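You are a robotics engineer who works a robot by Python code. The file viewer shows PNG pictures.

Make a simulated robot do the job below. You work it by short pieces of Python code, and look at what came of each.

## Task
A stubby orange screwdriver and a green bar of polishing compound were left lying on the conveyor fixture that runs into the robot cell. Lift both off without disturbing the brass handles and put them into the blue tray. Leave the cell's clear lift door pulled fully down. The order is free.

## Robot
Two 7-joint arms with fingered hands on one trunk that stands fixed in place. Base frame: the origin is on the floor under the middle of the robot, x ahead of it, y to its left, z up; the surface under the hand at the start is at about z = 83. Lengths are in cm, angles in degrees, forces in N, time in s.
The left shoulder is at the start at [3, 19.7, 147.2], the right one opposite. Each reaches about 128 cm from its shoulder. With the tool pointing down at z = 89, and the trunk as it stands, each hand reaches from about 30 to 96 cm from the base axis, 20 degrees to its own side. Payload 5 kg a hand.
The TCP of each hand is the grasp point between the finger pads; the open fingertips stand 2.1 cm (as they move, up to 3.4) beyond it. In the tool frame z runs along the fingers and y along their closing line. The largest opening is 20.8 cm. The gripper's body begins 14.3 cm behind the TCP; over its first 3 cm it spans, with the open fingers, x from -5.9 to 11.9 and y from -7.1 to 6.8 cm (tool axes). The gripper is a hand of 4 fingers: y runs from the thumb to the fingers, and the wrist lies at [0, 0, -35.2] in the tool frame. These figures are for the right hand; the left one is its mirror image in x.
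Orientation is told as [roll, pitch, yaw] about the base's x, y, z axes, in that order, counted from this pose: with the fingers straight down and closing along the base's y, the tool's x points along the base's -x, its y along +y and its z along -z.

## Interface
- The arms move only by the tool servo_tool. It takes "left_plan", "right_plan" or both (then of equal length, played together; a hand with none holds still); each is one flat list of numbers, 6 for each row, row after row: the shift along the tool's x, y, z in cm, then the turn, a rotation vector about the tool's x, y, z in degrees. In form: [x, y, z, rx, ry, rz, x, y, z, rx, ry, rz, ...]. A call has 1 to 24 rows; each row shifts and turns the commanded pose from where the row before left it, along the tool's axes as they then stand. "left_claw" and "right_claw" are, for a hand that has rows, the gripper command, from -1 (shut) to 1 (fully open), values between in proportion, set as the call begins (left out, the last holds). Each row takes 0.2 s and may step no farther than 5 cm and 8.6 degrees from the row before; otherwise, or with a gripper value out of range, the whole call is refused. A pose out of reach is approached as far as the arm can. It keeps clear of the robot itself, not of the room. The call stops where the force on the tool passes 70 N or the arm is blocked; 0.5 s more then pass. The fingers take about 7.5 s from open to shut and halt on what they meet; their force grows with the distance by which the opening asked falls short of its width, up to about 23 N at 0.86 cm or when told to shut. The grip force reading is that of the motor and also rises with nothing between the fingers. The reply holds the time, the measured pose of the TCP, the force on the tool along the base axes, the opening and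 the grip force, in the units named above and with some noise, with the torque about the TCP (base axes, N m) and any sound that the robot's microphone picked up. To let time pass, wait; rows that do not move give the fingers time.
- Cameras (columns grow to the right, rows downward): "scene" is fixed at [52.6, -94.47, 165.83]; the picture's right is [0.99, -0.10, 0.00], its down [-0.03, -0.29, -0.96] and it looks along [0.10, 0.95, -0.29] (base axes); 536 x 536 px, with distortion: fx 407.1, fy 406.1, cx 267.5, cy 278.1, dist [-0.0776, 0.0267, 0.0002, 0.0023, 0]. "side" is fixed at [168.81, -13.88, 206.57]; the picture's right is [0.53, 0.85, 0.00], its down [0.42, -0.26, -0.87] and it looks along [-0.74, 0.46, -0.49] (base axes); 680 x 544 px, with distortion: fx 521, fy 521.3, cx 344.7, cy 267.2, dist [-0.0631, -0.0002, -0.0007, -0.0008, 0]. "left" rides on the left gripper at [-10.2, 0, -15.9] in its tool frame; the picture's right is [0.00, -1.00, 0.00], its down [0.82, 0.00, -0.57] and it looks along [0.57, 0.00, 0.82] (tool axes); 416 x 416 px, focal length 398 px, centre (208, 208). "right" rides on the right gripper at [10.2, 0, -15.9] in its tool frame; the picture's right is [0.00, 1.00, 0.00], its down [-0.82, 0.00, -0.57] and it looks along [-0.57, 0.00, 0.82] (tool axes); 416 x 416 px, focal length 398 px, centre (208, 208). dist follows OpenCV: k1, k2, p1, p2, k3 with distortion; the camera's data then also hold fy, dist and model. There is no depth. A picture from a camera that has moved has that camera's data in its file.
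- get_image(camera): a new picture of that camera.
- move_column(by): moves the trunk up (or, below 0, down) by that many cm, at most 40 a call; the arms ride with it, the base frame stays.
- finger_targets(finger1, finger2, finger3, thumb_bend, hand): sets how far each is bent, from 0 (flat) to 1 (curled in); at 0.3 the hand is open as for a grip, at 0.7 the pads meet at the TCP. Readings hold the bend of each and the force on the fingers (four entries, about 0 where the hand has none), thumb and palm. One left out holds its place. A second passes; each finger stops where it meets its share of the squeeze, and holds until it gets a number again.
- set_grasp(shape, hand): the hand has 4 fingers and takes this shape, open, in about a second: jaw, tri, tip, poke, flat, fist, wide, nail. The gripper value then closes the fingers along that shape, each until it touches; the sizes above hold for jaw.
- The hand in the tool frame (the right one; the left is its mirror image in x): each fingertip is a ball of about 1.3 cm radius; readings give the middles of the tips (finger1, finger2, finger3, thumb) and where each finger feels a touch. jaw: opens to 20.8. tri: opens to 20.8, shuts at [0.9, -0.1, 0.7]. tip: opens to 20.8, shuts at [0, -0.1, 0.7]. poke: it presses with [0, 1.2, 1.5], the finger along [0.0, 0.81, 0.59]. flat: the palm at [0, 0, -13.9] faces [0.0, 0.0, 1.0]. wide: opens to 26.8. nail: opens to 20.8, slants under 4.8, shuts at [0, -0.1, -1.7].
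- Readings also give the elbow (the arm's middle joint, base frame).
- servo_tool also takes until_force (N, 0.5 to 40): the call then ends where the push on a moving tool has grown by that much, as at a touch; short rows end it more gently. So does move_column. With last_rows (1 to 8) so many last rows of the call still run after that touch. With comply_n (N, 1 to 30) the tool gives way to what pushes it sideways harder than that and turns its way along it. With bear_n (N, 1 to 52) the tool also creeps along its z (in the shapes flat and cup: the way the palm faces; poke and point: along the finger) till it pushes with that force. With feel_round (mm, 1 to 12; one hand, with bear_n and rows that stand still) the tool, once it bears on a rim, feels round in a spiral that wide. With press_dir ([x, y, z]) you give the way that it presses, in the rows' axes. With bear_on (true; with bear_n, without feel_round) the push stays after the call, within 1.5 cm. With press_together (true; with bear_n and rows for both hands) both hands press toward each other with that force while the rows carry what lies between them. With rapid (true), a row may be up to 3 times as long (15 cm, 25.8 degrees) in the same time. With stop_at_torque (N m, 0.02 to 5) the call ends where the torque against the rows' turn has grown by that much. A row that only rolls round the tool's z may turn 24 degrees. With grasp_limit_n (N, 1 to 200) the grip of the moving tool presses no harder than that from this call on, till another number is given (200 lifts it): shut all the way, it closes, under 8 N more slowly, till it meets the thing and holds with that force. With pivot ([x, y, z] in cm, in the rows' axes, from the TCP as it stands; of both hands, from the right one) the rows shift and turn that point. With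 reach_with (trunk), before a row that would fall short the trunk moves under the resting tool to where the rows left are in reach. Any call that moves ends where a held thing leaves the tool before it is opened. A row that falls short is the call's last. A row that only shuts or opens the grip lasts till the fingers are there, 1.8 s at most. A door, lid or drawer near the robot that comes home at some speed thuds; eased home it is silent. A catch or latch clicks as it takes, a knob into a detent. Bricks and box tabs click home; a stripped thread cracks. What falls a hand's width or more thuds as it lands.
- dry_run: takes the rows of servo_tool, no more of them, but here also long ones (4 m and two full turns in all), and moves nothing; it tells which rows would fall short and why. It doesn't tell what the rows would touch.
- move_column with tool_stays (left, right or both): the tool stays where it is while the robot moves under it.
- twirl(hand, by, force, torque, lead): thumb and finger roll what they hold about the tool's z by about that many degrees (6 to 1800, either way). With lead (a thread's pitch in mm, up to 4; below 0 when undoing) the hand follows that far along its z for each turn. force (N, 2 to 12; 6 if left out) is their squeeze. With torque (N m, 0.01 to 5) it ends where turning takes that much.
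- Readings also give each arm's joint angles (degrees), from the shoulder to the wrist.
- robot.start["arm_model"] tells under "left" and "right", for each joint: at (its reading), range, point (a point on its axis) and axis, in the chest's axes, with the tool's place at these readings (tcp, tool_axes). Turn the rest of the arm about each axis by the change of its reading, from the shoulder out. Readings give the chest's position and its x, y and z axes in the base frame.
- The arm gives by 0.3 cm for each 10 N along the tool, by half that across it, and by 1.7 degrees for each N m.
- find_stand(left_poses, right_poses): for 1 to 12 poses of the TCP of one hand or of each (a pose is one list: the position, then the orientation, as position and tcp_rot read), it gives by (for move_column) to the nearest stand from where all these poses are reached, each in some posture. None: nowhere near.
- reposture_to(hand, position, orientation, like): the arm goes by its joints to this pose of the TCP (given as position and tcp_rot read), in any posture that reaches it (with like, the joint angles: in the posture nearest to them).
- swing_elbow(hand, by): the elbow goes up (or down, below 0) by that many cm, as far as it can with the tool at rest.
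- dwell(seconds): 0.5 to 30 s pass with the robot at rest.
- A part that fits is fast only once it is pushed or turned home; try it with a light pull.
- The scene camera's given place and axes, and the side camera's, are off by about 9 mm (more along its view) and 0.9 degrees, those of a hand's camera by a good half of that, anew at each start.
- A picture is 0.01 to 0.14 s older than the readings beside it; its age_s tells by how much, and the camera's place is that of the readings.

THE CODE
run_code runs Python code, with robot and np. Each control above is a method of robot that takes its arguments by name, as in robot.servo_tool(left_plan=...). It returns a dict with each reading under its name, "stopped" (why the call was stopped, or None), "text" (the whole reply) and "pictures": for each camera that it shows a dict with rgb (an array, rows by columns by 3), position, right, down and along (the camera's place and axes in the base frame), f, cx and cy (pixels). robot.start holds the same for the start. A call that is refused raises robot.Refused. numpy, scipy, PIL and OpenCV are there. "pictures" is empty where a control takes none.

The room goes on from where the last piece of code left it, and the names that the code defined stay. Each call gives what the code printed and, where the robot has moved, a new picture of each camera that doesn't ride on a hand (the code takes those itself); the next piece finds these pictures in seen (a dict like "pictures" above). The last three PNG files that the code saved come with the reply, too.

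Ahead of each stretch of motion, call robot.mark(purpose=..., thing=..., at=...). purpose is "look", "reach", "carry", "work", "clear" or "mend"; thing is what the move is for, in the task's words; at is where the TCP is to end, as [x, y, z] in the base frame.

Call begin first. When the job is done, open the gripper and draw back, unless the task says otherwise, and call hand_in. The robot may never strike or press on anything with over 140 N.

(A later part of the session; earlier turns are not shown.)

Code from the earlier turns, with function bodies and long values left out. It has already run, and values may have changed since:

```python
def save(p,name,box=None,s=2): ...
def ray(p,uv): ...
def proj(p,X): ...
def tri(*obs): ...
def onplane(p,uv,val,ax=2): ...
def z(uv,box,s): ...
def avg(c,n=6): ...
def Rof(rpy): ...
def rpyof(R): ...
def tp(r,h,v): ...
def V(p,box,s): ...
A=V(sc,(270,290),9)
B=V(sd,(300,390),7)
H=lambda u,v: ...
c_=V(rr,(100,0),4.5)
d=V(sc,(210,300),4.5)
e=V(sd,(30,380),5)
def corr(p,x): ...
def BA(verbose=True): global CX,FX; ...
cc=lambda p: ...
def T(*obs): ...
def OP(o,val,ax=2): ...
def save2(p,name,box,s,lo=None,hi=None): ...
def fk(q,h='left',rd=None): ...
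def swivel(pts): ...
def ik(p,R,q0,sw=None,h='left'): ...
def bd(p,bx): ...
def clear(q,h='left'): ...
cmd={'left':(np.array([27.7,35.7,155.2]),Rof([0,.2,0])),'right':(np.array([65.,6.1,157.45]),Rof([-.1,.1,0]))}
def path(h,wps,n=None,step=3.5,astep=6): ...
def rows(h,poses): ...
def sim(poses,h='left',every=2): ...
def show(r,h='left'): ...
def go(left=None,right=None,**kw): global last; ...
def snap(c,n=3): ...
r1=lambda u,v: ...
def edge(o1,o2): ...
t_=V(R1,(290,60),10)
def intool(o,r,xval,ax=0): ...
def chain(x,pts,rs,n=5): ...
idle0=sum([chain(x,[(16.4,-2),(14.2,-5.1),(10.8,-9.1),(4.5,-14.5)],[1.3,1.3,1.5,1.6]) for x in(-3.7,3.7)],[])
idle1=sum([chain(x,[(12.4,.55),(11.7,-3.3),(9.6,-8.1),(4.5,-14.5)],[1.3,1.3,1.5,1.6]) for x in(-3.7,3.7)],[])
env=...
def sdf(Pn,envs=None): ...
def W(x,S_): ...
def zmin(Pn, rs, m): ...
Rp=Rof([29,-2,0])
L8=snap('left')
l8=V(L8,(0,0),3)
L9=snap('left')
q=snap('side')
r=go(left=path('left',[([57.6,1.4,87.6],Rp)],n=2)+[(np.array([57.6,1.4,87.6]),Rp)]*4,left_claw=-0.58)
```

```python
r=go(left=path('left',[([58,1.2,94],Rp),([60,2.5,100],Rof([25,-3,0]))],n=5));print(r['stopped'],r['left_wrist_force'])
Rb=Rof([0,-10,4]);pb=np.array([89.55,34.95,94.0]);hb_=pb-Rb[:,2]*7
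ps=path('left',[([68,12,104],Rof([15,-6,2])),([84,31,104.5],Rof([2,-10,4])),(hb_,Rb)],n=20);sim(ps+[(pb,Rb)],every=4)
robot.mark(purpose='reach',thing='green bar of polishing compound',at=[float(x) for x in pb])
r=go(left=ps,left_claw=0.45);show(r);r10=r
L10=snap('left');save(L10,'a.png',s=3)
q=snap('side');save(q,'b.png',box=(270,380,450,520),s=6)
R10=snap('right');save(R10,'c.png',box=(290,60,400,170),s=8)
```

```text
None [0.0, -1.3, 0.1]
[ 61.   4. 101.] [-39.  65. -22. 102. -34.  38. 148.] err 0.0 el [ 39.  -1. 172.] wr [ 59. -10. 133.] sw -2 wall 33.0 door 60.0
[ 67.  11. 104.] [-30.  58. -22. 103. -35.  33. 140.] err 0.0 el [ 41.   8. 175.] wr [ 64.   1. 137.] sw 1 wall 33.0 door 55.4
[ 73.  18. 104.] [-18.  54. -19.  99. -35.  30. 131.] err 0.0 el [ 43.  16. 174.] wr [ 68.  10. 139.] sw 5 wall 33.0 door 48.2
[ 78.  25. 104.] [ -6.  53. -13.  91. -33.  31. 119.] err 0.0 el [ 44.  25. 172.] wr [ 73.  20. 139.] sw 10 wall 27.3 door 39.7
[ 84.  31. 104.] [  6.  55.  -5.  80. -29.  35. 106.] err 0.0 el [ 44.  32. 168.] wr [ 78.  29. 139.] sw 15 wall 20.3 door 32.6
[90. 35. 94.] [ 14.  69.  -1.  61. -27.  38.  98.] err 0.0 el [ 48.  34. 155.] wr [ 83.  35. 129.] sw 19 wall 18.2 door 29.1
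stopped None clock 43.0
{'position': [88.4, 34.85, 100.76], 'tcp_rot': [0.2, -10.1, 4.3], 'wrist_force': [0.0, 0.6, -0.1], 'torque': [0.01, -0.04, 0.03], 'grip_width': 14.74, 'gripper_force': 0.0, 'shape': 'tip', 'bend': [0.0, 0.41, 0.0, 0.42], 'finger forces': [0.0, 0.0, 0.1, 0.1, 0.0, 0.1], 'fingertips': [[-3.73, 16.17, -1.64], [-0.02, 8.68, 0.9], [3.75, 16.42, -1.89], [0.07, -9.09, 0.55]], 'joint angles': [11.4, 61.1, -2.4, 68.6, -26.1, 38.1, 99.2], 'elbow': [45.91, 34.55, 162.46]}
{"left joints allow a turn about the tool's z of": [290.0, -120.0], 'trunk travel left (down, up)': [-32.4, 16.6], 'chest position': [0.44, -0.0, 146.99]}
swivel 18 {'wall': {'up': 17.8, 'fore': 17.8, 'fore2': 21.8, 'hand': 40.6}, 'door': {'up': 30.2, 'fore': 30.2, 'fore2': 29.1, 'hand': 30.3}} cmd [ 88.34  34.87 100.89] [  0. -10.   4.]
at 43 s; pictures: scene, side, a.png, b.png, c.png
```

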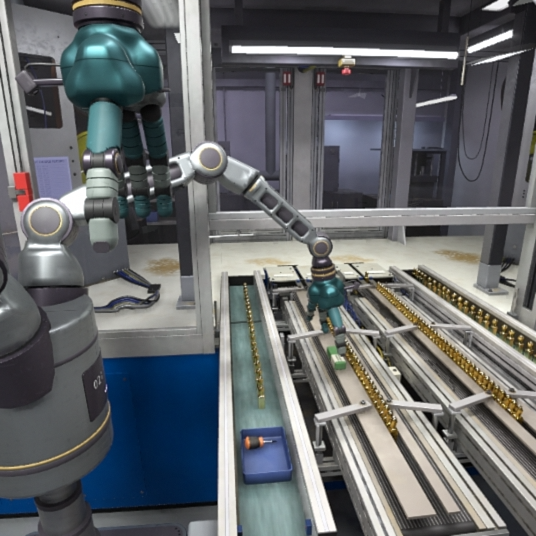

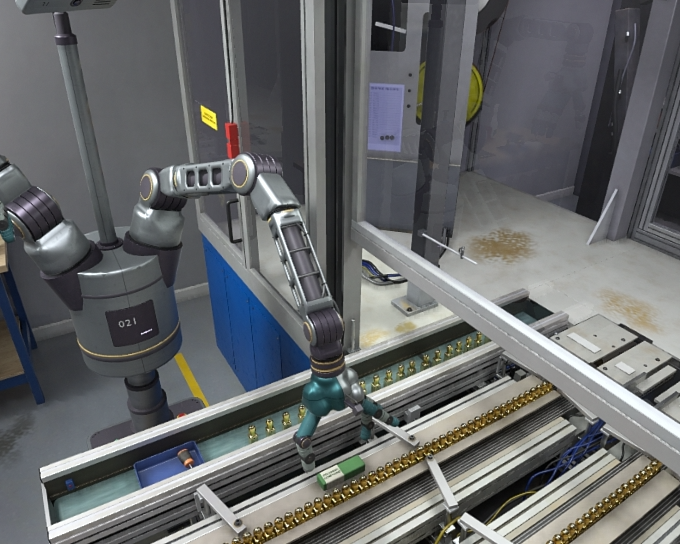

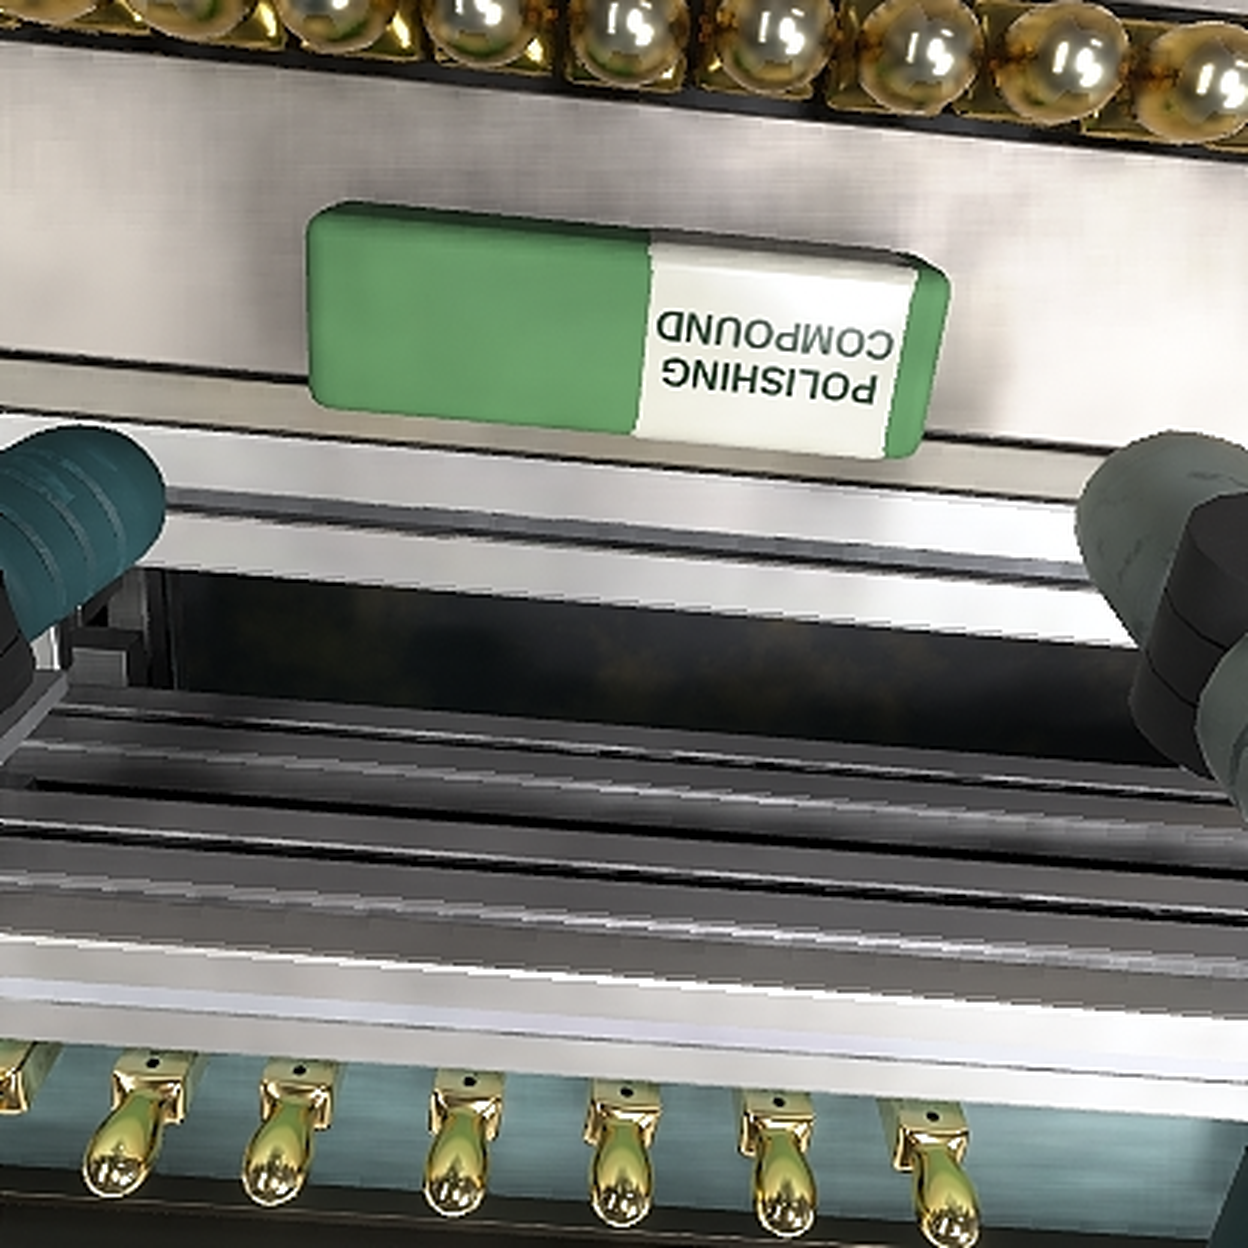

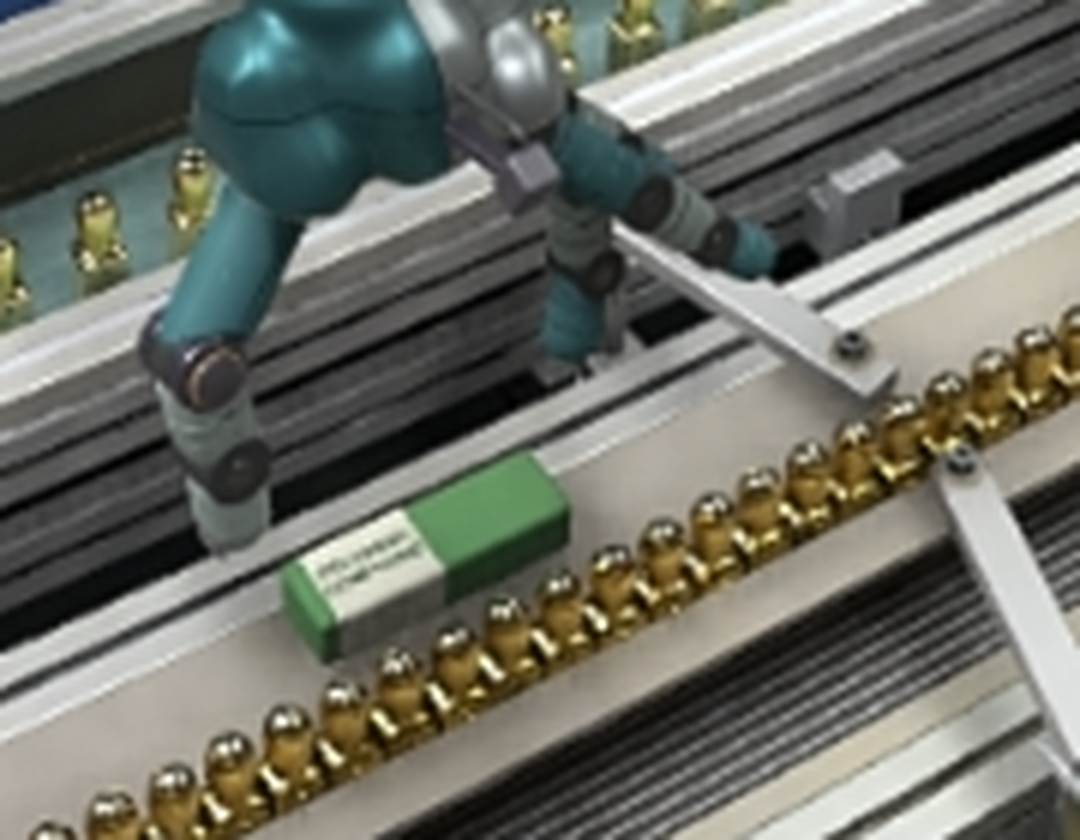

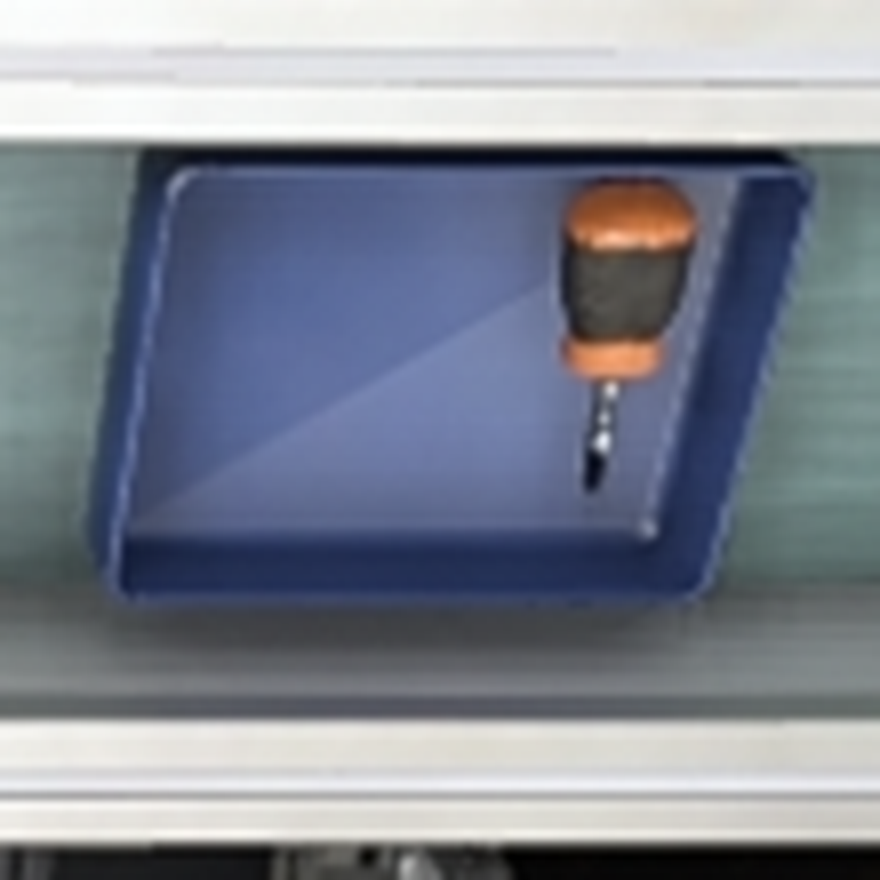

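```python
l10=V(L10,(0,0),3);t10=V(R10,(290,60),8)
print('lab',T(A(550,579),B(259,524),c_(1060,570),l10(636,430)),T(A(642,573),B(306,592),c_(1050,642),l10(653,255)))
for uv in [(307,310),(938,360),(636,436),(651,245),(330,408),(890,459)]: print(uv,OP(l10(*uv),93.85))
print('bottom',OP(l10(500,217),91.3),'knobs',[OP(l10(*uv),94.2) for uv in [(632,28),(775,35),(920,55),(1062,62)]],'body',OP(l10(625,92),92.5))
print('sd',OP(t10(592,490),84.8),OP(t10(609,380),85),OP(t10(626,260),85.2))
```

```text
lab (array([88.16, 34.72, 94.13]), [0.2, 0.09, 0.04, 0.11]) (array([91.83, 34.71, 94.25]), [0.06, 0.14, 0.15, 0.09])
(307, 310) [90.09 41.5  93.85]
(938, 360) [90.16 28.56 93.85]
(636, 436) [88.03 34.62 93.85]
(651, 245) [91.93 34.67 93.85]
(330, 408) [88.09 41.07 93.85]
(890, 459) [87.99 29.17 93.85]
bottom [91.91 37.9  91.3 ] knobs [array([95.72, 35.37, 94.2 ]), array([95.82, 32.77, 94.2 ]), array([95.72, 30.07, 94.2 ]), array([95.82, 27.45, 94.2 ])] body [94.62 35.41 92.5 ]
sd [63.75  2.5  84.8 ] [60.29  2.12 85.  ] [56.69  1.69 85.2 ]
at 43 s; pictures: none, as the robot has not moved
```

```python
pb=np.array([89.5,35.12,94.0])
r=go(left=path('left',[(pb,Rb)],n=7),until_force=4);print(r['stopped'],r['left_position'],r['left_wrist_force'],r['left_grip_width'])
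save(snap('left'),'a.png',s=2)
if not r['stopped']:
    r=go(left=[cmd['left']]*4,left_claw=0.175,grasp_limit_n=14);show(r)
    L11=snap('left');save(L11,'b.png',s=2);r11=r
    q=snap('side');save(q,'c.png',box=(270,390,450,530),s=6)
```

```text
None [89.52, 35.12, 93.84] [-0.1, -0.7, 0.3] 14.74
stopped None clock 49.0
{'position': [89.36, 35.02, 93.94], 'tcp_rot': [0.1, -10.2, 4.2], 'wrist_force': [-0.2, -0.2, 0.5], 'mean force': [-0.06, -0.03, 0.17], 'torque': [-0.02, -0.01, -0.03], 'grip_width': 12.49, 'gripper_force': 6.6, 'shape': 'tip', 'bend': [0.2, 0.46, 0.24, 0.46], 'finger forces': [0.0, 7.0, 0.1, 0.1, 7.1, 0.1], 'fingertips': [[-3.65, 13.3, 0.18], [0.03, 7.35, 0.85], [3.69, 12.67, 0.52], [0.0, -8.02, 0.53]], 'touch': [None, [0.11, 6.42, 0.86], None, [-0.16, -6.71, 0.61]], 'joint angles': [13.5, 68.3, -1.4, 62.4, -27.5, 36.8, 98.9], 'elbow': [47.77, 34.56, 156.0]}
{"left joints allow a turn about the tool's z of": [290.0, -110.0], 'trunk travel left (down, up)': [-32.4, 16.6], 'chest position': [0.44, 0.01, 146.97]}
swivel 18 {'wall': {'up': 18.0, 'fore': 18.0, 'fore2': 22.8, 'hand': 41.5}, 'door': {'up': 30.2, 'fore': 30.2, 'fore2': 29.1, 'hand': 30.8}} cmd [89.5  35.12 94.  ] [ -0. -10.   4.]
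at 49 s; pictures: scene, side, a.png, b.png, c.png
```

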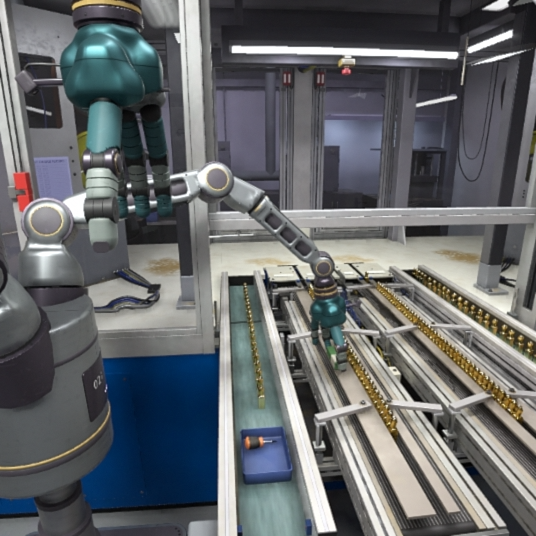

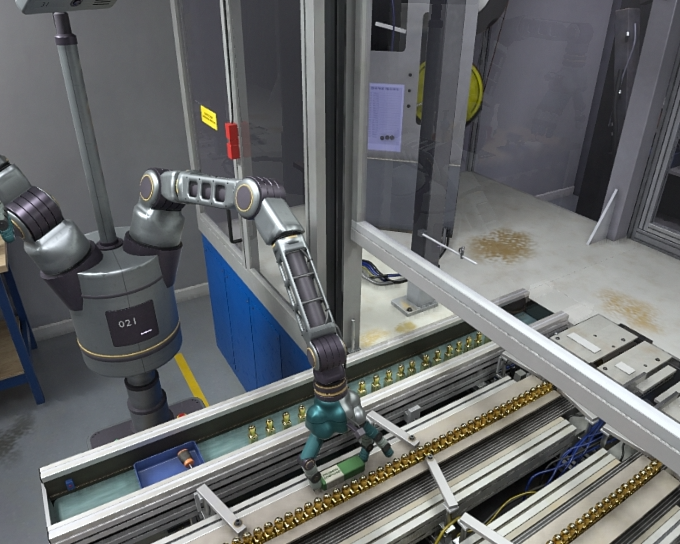

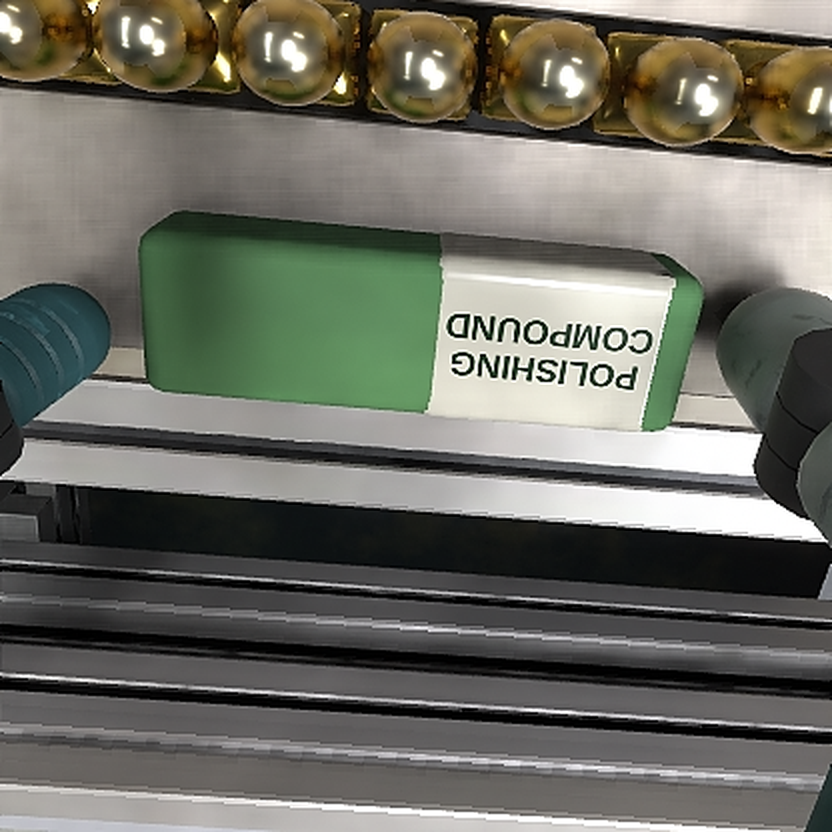

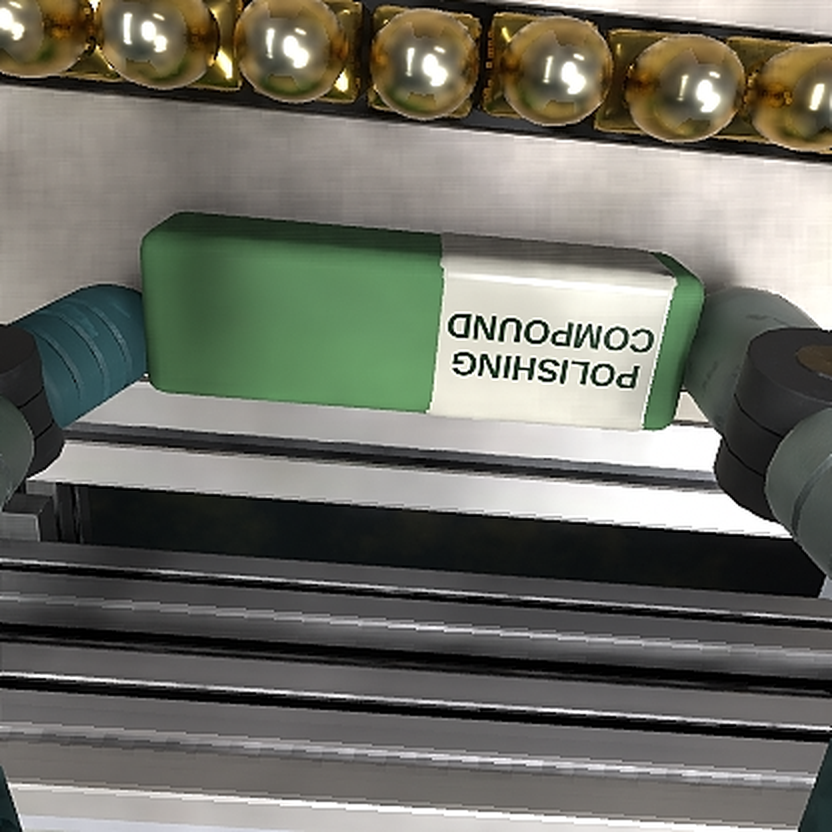

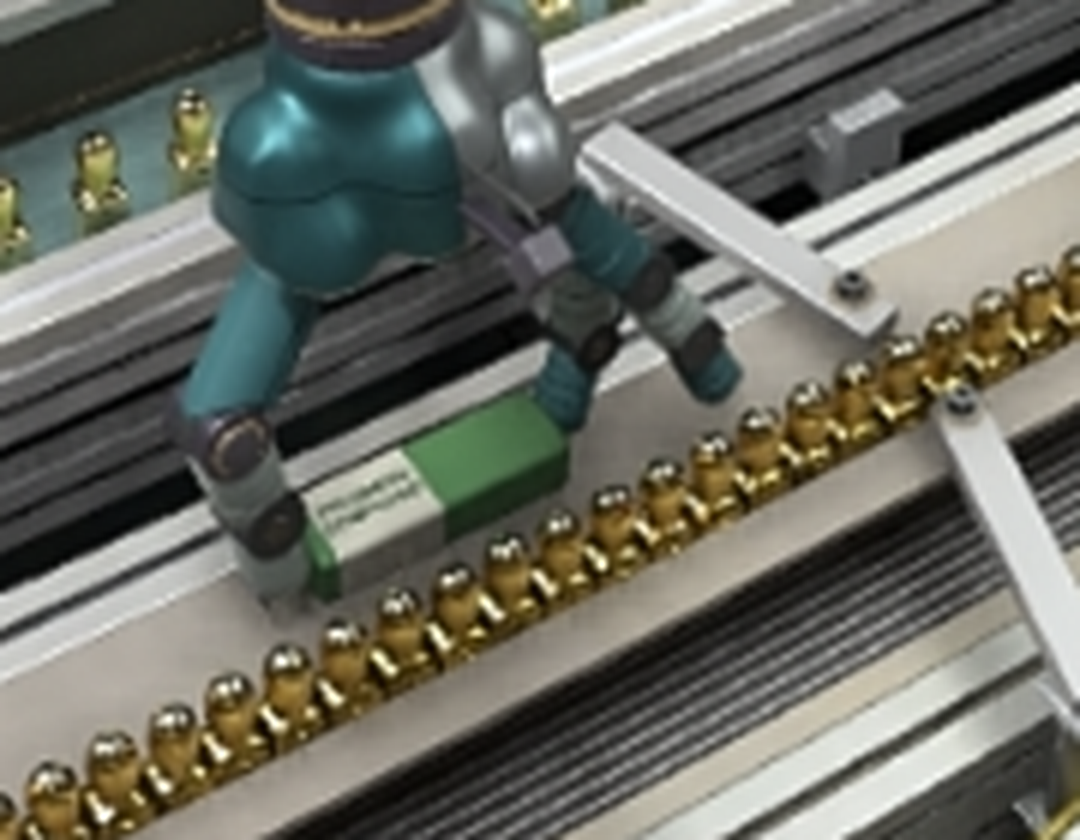

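```python
robot.mark(purpose='carry',thing='green bar of polishing compound',at=[62.8,-4.4,88])
r=go(left=[cmd['left']]+path('left',[(pb+[-.4,0,2],Rb),(pb+[-1.5,-.8,5.5],Rb),(pb+[-4,-4,8],Rb)],n=7),left_claw=0.13);show(r);r12=r
L12=snap('left');save(L12,'b.png',s=2)
s11=V(q,(270,390),6)
for n,uv,xv in [('th mid',(236,446),-1.8),('th kn',(281,527),-1.55),('f1 kn',(706,348),-5),('f1 mid',(652,280),-5.1),('f2 kn',(598,348),-1.3)]: print(n,intool(s11(*uv),r11,xv))
```

```text
stopped None clock 51.3
{'position': [85.52, 31.17, 101.93], 'tcp_rot': [0.0, -9.9, 3.9], 'wrist_force': [0.6, 0.2, -2.8], 'torque': [-0.02, 0.0, -0.02], 'grip_width': 14.25, 'gripper_force': 13.8, 'shape': 'tip', 'bend': [0.25, 0.47, 0.25, 0.41], 'finger forces': [0.0, 12.5, 0.0, 0.0, 12.4, 0.0], 'fingertips': [[-3.72, 12.48, 0.58], [0.03, 7.35, 0.85], [3.68, 12.43, 0.65], [0.01, -7.93, 0.61]], 'touch': [None, [0.05, 6.32, 0.79], None, [-0.1, -6.69, 0.57]], 'joint angles': [7.9, 57.5, -4.0, 77.0, -27.0, 34.7, 103.3], 'elbow': [44.96, 32.77, 166.1]}
{"left joints allow a turn about the tool's z of": [300.0, -120.0], 'trunk travel left (down, up)': [-32.4, 16.6], 'chest position': [0.46, 0.02, 146.97]}
swivel 16 {'wall': {'up': 19.4, 'fore': 19.4, 'fore2': 23.0, 'hand': 40.0}, 'door': {'up': 31.8, 'fore': 31.8, 'fore2': 31.6, 'hand': 34.0}} cmd [ 85.5   31.12 102.  ] [ -0. -10.   4.]
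th mid [-1.8  -9.63 -8.07]
th kn [-1.55 -7.99 -2.53]
f1 kn [-5.   12.48 -2.76]
f1 mid [-5.1   9.74 -8.11]
f2 kn [-1.3   9.18 -2.28]
at 51 s; pictures: scene, side, b.png
```

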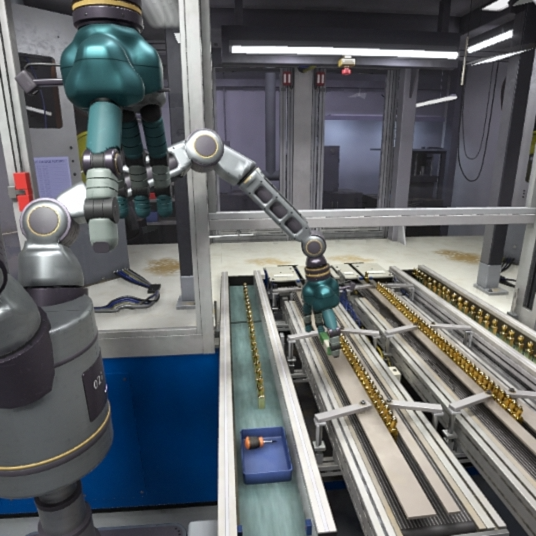

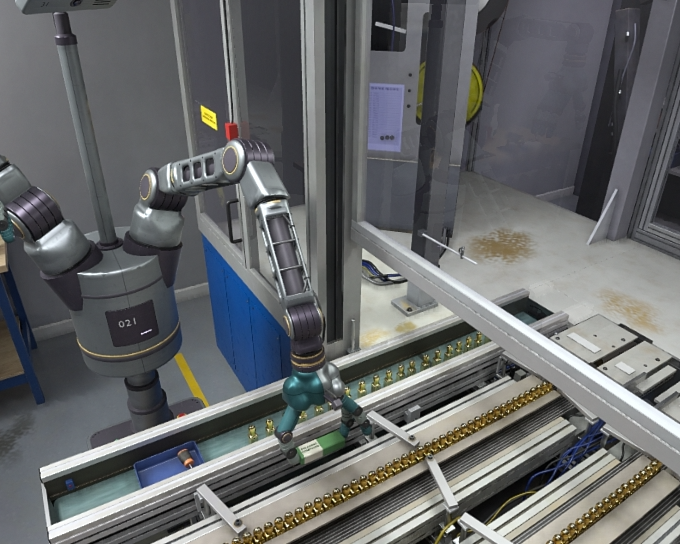

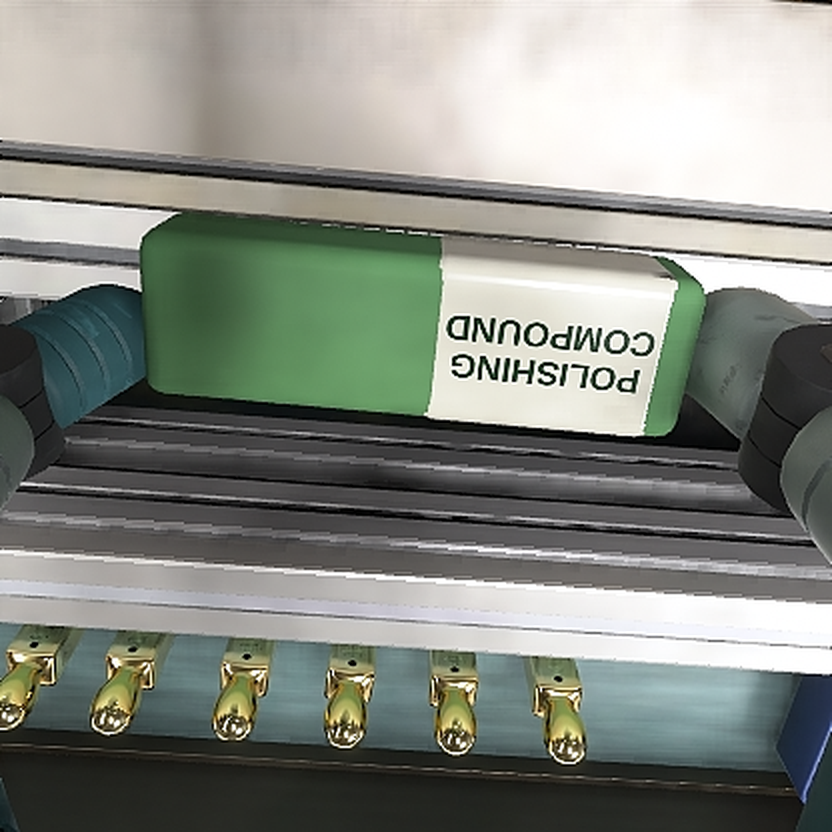

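```python
R11=Rof(r11['left_tcp_rot']);p11=np.array(r11['left_position'])
bw=np.array([[90+x,35.0+y,91.13] for x in(-2,0,2) for y in np.linspace(-6.5,6.5,9)])
bar=np.c_[(bw-p11)@R11,np.zeros(len(bw))]
actb=sum([chain(0,[(7.4+o,.85),(9.2+o,-2.3),(8.8+o*.5,-7.5),(4.5,-14.5)],[1.3,1.3,1.5,1.6])+chain(0,[(-7.95-o,.6),(-9.1,-2.5),(-10.2,-8.1),(-4.5,-14.5)],[1.5,1.55,1.8,1.8]) for o in(0,.5)],[])
hb=np.array(actb+idle0+idle1)
env=env[:6]+[([55,0.1,80],[60.6,3.5,86.8]),([60,1.85,80],[62.4,2.7,85.3]),([62.4,2.05,80],[64.5,2.9,85.15])]
XYb=np.array([[x,y,0] for x in np.arange(60,64,.2) for y in np.arange(-5.4,-3,.1)])
out=[]
for yaw in (-10,-5,0,4,8):
  for ro in (-10,-8,-6,-4,0):
    R=Rof([ro,-10,yaw]);Ph=XYb[:,None]+hb[:,:3]@R.T;Ps=XYb[:,None]+bar[:,:3]@R.T
    zz=np.maximum(zmin(Ph,hb[:,3],.1),zmin(Ps,bar[:,3],.1));drop=zz+Ps[...,2].mean(1)-83.65
    ok=zmin(Ps*[1,1,0],bar[:,3],.3)<83.7
    drop[~ok]=99;i=np.argmin(drop);out.append([drop[i],ro,yaw,*XYb[i,:2],zz[i],zz[i]+Ps[i,:,2].min()-83.65,zz[i]+Ps[i,:,2].max()-83.65,ok.sum()])
print(np.array(sorted(out)).round(2))
```

```text
[[  2.53   0.     8.    62.8   -3.2   88.99   2.51   2.55   2.  ]
 [  4.04 -10.     8.    62.6   -4.3   90.44   2.89   5.18   3.  ]
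 [ 99.   -10.   -10.    60.    -5.4   92.22   4.67   6.96   0.  ]
 [ 99.   -10.    -5.    60.    -5.4   91.03   3.48   5.76   0.  ]
 [ 99.   -10.     0.    60.    -5.4   91.23   3.68   5.97   0.  ]
 [ 99.   -10.     4.    60.    -5.4   91.38   3.83   6.11   0.  ]
 [ 99.    -8.   -10.    60.    -5.4   90.59   3.25   5.08   0.  ]
 [ 99.    -8.    -5.    60.    -5.4   90.59   3.25   5.08   0.  ]
 [ 99.    -8.     0.    60.    -5.4   90.75   3.41   5.24   0.  ]
 [ 99.    -8.     4.    60.    -5.4   90.92   3.58   5.41   0.  ]
 [ 99.    -8.     8.    60.    -5.4   91.04   3.7    5.53   0.  ]
 [ 99.    -6.   -10.    60.    -5.4   90.38   3.25   4.63   0.  ]
 [ 99.    -6.    -5.    60.    -5.4   90.38   3.25   4.63   0.  ]
 [ 99.    -6.     0.    60.    -5.4   90.38   3.25   4.63   0.  ]
 [ 99.    -6.     4.    60.    -5.4   90.46   3.33   4.71   0.  ]
 [ 99.    -6.     8.    60.    -5.4   90.6    3.47   4.85   0.  ]
 [ 99.    -4.   -10.    60.    -5.4   90.16   3.25   4.17   0.  ]
 [ 99.    -4.    -5.    60.    -5.4   90.16   3.25   4.17   0.  ]
 [ 99.    -4.     0.    60.    -5.4   90.16   3.25   4.17   0.  ]
 [ 99.    -4.     4.    60.    -5.4   90.16   3.25   4.17   0.  ]
 [ 99.    -4.     8.    60.    -5.4   90.16   3.25   4.18   0.  ]
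 [ 99.     0.   -10.    60.    -5.4   89.72   3.24   3.28   0.  ]
 [ 99.     0.    -5.    60.    -5.4   89.72   3.24   3.28   0.  ]
 [ 99.     0.     0.    60.    -5.4   89.72   3.24   3.28   0.  ]
 [ 99.     0.     4.    60.    -5.4   89.72   3.24   3.28   0.  ]]
at 51 s; pictures: none, as the robot has not moved
```

```python
Rt=Rof([-6,-10,5])
ps=path('left',[([72,10,102.5],Rof([-3,-10,4.5])),([63.5,-3.3,100],Rt),([62.7,-4.3,95.5],Rt)],n=20);sim(ps,every=5)
r=go(left=ps);show(r);r13=r
L13=snap('left');save(L13,'a.png',s=3)
q=snap('scene');save(q,'b.png',box=(210,380,330,500),s=8)
```

```text
[ 84.  29. 102.] [  7.  57.  -5.  79. -27.  33. 105.] err 0.0 el [ 45.  32. 166.] wr [ 78.  29. 137.] sw 16 wall 20.2 door 32.6
[ 78.  20. 102.] [ -3.  54.  -9.  93. -28.  25. 115.] err 0.0 el [ 44.  27. 171.] wr [ 72.  20. 137.] sw 13 wall 25.5 door 37.9
[ 72.  10. 102.] [-14.  53. -13. 103. -27.  18. 125.] err 0.0 el [ 43.  20. 174.] wr [ 66.  11. 137.] sw 10 wall 32.3 door 44.7
[ 65.  -1. 101.] [-26.  56. -17. 111. -24.  10. 134.] err 0.0 el [ 41.  11. 175.] wr [ 59.   2. 136.] sw 6 wall 32.7 door 53.1
[63. -4. 96.] [-30.  63. -18. 111. -23.   4. 137.] err 0.0 el [ 42.   6. 171.] wr [ 56.  -1. 130.] sw 3 wall 32.7 door 56.2
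stopped None clock 56.4
{'position': [62.68, -4.17, 95.39], 'tcp_rot': [-5.9, -9.7, 4.9], 'wrist_force': [0.0, -0.3, -2.4], 'torque': [-0.04, 0.0, -0.02], 'grip_width': 14.25, 'gripper_force': 14.4, 'shape': 'tip', 'bend': [0.25, 0.47, 0.25, 0.41], 'finger forces': [0.0, 12.7, 0.0, 0.1, 12.2, 0.0], 'fingertips': [[-3.72, 12.48, 0.58], [0.03, 7.35, 0.85], [3.68, 12.43, 0.65], [0.01, -7.93, 0.61]], 'touch': [None, [0.09, 6.39, 0.84], None, [-0.07, -6.7, 0.63]], 'joint angles': [-29.9, 62.4, -18.2, 110.8, -21.2, 3.9, 135.6], 'elbow': [42.07, 6.13, 171.78]}
{"left joints allow a turn about the tool's z of": [360.0, -130.0], 'trunk travel left (down, up)': [-32.4, 16.6], 'chest position': [0.46, -0.25, 146.98]}
swivel 3 {'wall': {'up': 33.0, 'fore': 46.3, 'fore2': 49.7, 'hand': 54.6}, 'door': {'up': 56.5, 'fore': 58.8, 'fore2': 62.0, 'hand': 66.1}} cmd [62.7 -4.3 95.5] [ -6. -10.   5.]
at 56 s; pictures: scene, side, a.png, b.png
```

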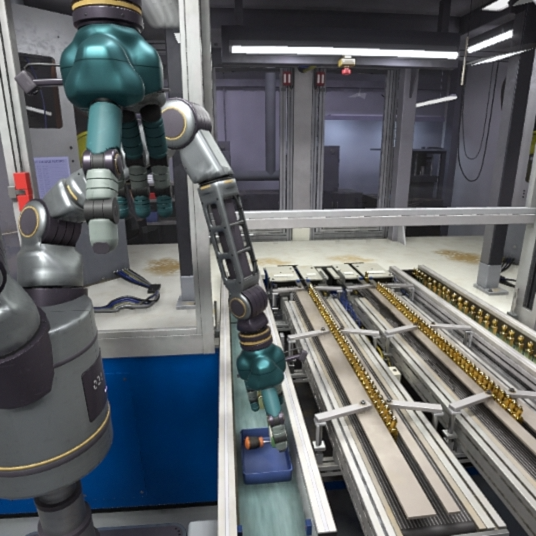

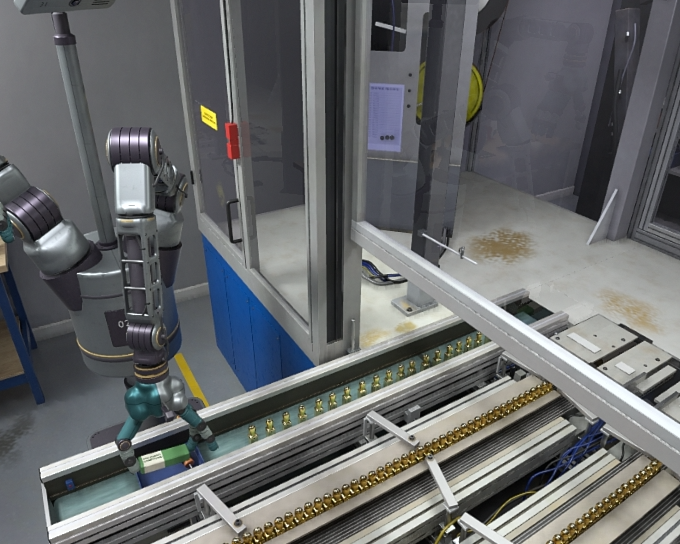

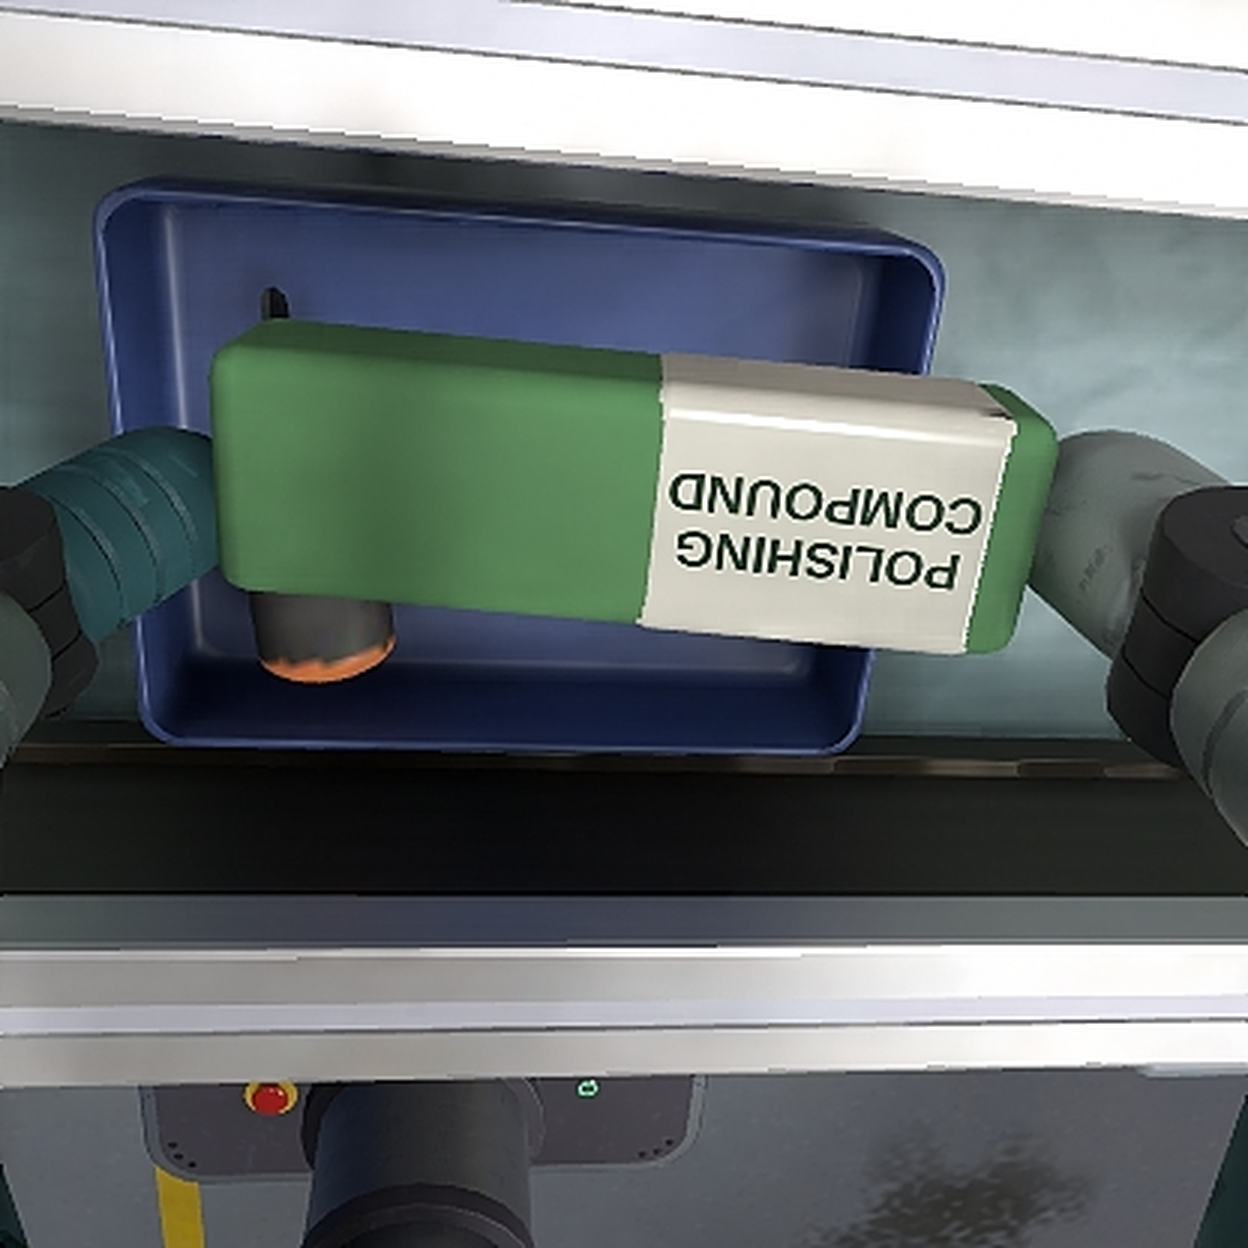

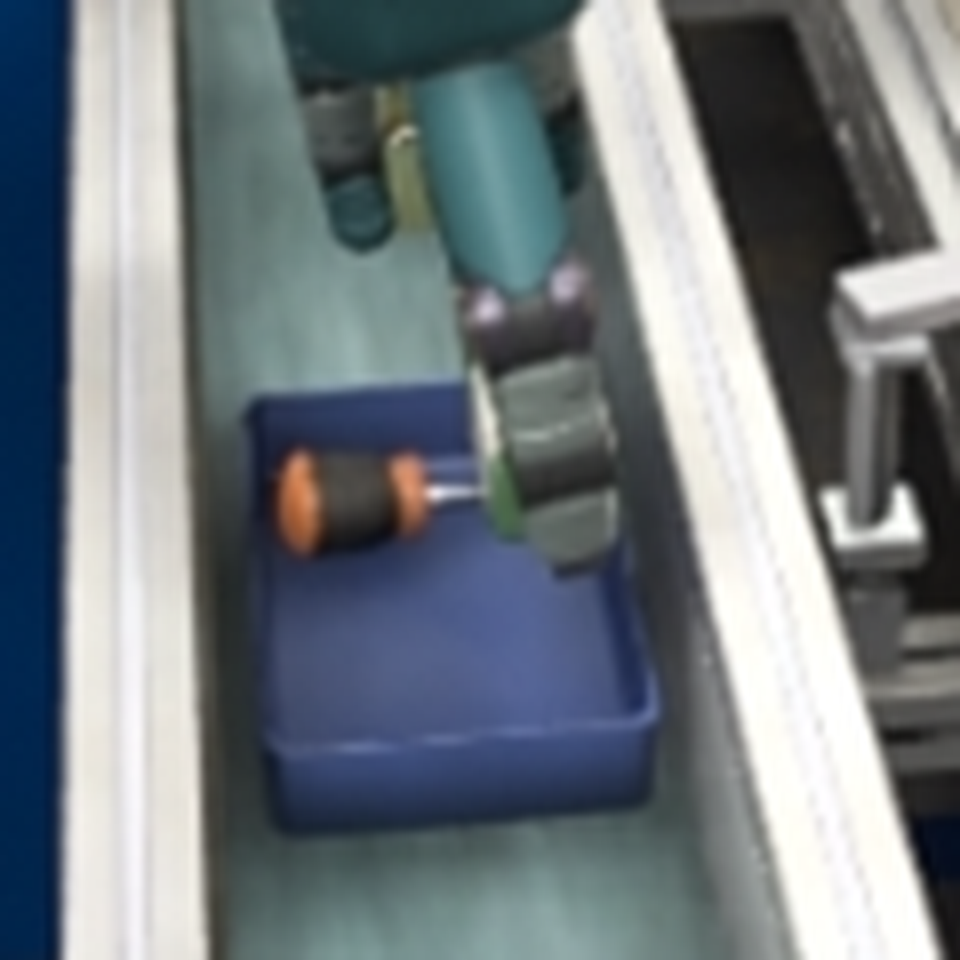

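```python
l13=V(L13,(0,0),3);k13=V(q,(210,380),8)
print('rim inner +y',OP(l13(116,380),86.8),'-y',OP(l13(928,330),86.8),OP(l13(862,690),86.8),'outer',OP(l13(939,330),86.8),'+x',OP(l13(520,219),86.8),'-x',OP(l13(520,744),86.8))
print('floor +y',OP(l13(175,330),83.6),'-y',OP(l13(852,320),83.6),'-x',OP(l13(520,662),83.6))
print('tip',T(l13(273,289),t10(592,490)),'front',T(k13(428,492),t10(609,380)),'butt',OP(l13(327,655),85.2),'chan',OP(l13(600,148),91.9))
print('rimz',edge(l13(520,215),t_(500,750)),edge(l13(520,748),t_(600,212)))
R13=Rof(r13['left_tcp_rot']);p13=np.array(r13['left_position'])
print((p13+bar[[0,8,18,26],:3]@R13.T).round(2))
for ro in (-4,-6,-8):
    R=Rof([ro,-6,5]);p=np.array([63.0,-4.15,88.3]);print(ro,(p+bar[[0,8,18,26],:3]@R.T).round(2).tolist(),(p+np.array(r13['left_fingertips'])@R.T).round(2).tolist())
sim(path('left',[(p,Rof([-6,-6,5]))],n=6),every=1)
```

```text
rim inner +y [62.49  5.55 86.8 ] -y [ 64.55 -12.06  86.8 ] [ 55.39 -12.06  86.8 ] outer [ 64.57 -12.31  86.8 ] +x [66.32 -2.87 86.8 ] -x [53.64 -3.38 86.8 ]
floor +y [62.92  5.03 83.6 ] -y [ 64.1  -11.28  83.6 ] -x [54.34 -3.43 83.6 ]
tip (array([64.06,  2.73, 84.1 ]), [0.08, 0.08]) front (array([60.32,  2.21, 84.72]), [0.07, 0.07]) butt [55.23  1.55 85.2 ] chan [68.1  -3.99 91.9 ]
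rimz (array([66.44, -2.85, 87.17]), array([66.44, -3.36, 87.17])) (array([53.75, -3.37, 87.17]), array([53.75, -3.67, 87.17]))
[[ 61.28 -10.94  93.27]
 [ 61.36   1.99  91.93]
 [ 65.28 -10.96  93.27]
 [ 65.36   1.97  91.92]]
-4 [[61.5, -10.87, 86.09], [61.41, 2.09, 85.1], [65.49, -10.86, 85.82], [65.4, 2.1, 84.83]] [[65.75, 8.55, 87.25], [62.48, 3.1, 86.94], [58.44, 7.85, 86.41], [63.69, -12.07, 88.24]]
-6 [[61.48, -10.93, 86.32], [61.45, 1.99, 84.88], [65.47, -10.95, 86.07], [65.44, 1.97, 84.63]] [[65.8, 8.49, 86.82], [62.51, 3.06, 86.69], [58.49, 7.8, 85.98], [63.66, -12.07, 88.52]]
-8 [[61.46, -10.99, 86.55], [61.48, 1.87, 84.67], [65.45, -11.04, 86.31], [65.47, 1.83, 84.42]] [[65.86, 8.42, 86.39], [62.54, 3.0, 86.44], [58.54, 7.72, 85.55], [63.63, -12.06, 88.8]]
[63. -4. 94.] [-28.  64. -17. 109. -21.   4. 135.] err 0.0 el [ 43.   6. 170.] wr [ 57.  -1. 129.] sw 3 wall 33.0 door 56.1
[63. -4. 93.] [-27.  65. -17. 108. -22.   4. 135.] err 0.0 el [ 44.   6. 169.] wr [ 57.  -1. 128.] sw 4 wall 33.0 door 55.9
[63. -4. 92.] [-26.  66. -16. 107. -22.   5. 135.] err 0.0 el [ 44.   7. 168.] wr [ 58.  -1. 127.] sw 4 wall 33.0 door 55.6
[63. -4. 91.] [-25.  67. -15. 106. -22.   5. 134.] err 0.0 el [ 45.   7. 167.] wr [ 58.  -1. 125.] sw 5 wall 33.0 door 55.3
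[63. -4. 90.] [-24.  69. -15. 104. -22.   6. 134.] err 0.0 el [ 46.   7. 166.] wr [ 59.  -1. 124.] sw 6 wall 33.0 door 55.0
[63. -4. 88.] [-23.  70. -14. 103. -22.   6. 134.] err 0.0 el [ 46.   8. 165.] wr [ 59.  -1. 123.] sw 6 wall 33.0 door 54.7
at 56 s; pictures: none, as the robot has not moved
```

```python
Rt=Rof([-8,-6,5])
r=go(left=path('left',[([62.8,-4.3,91.5],Rt),([62.8,-4.3,90],Rt)],n=5)+[(np.array([62.8,-4.3,zz]),Rt) for zz in np.linspace(89.7,88.0,8)],until_force=2.5);show(r);r14=r
L14=snap('left');save(L14,'a.png',s=2.5)
q=snap('side');save(q,'b.png',box=(100,400,250,520),s=7)
R14=Rof(r['left_tcp_rot']);print((np.array(r['left_position'])+bar[[0,8,18,26],:3]@R14.T).round(2))
```

```text
stopped None clock 60.6
{'position': [62.85, -4.26, 87.92], 'tcp_rot': [-8.2, -5.8, 5.2], 'wrist_force': [0.1, 0.5, -2.4], 'torque': [-0.03, 0.0, 0.0], 'grip_width': 14.25, 'gripper_force': 14.9, 'shape': 'tip', 'bend': [0.25, 0.47, 0.25, 0.41], 'finger forces': [0.0, 12.7, 0.0, 0.1, 12.3, 0.0], 'fingertips': [[-3.72, 12.48, 0.58], [0.03, 7.35, 0.85], [3.68, 12.43, 0.65], [0.01, -7.93, 0.61]], 'touch': [None, [0.14, 6.37, 0.81], None, [-0.07, -6.74, 0.74]], 'joint angles': [-20.6, 69.1, -12.5, 104.2, -25.6, 4.6, 135.5], 'elbow': [46.61, 9.75, 164.97]}
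{"left joints allow a turn about the tool's z of": [350.0, -130.0], 'trunk travel left (down, up)': [-32.4, 16.6], 'chest position': [0.48, -0.23, 146.97]}
swivel 8 {'wall': {'up': 32.9, 'fore': 43.0, 'fore2': 47.2, 'hand': 53.6}, 'door': {'up': 53.6, 'fore': 55.3, 'fore2': 58.9, 'hand': 65.6}} cmd [62.8 -4.3 88. ] [-8. -6.  5.]
[[ 61.32 -11.11  86.2 ]
 [ 61.3    1.74  84.27]
 [ 65.32 -11.14  85.95]
 [ 65.29   1.71  84.01]]
at 61 s; pictures: scene, side, a.png, b.png
```

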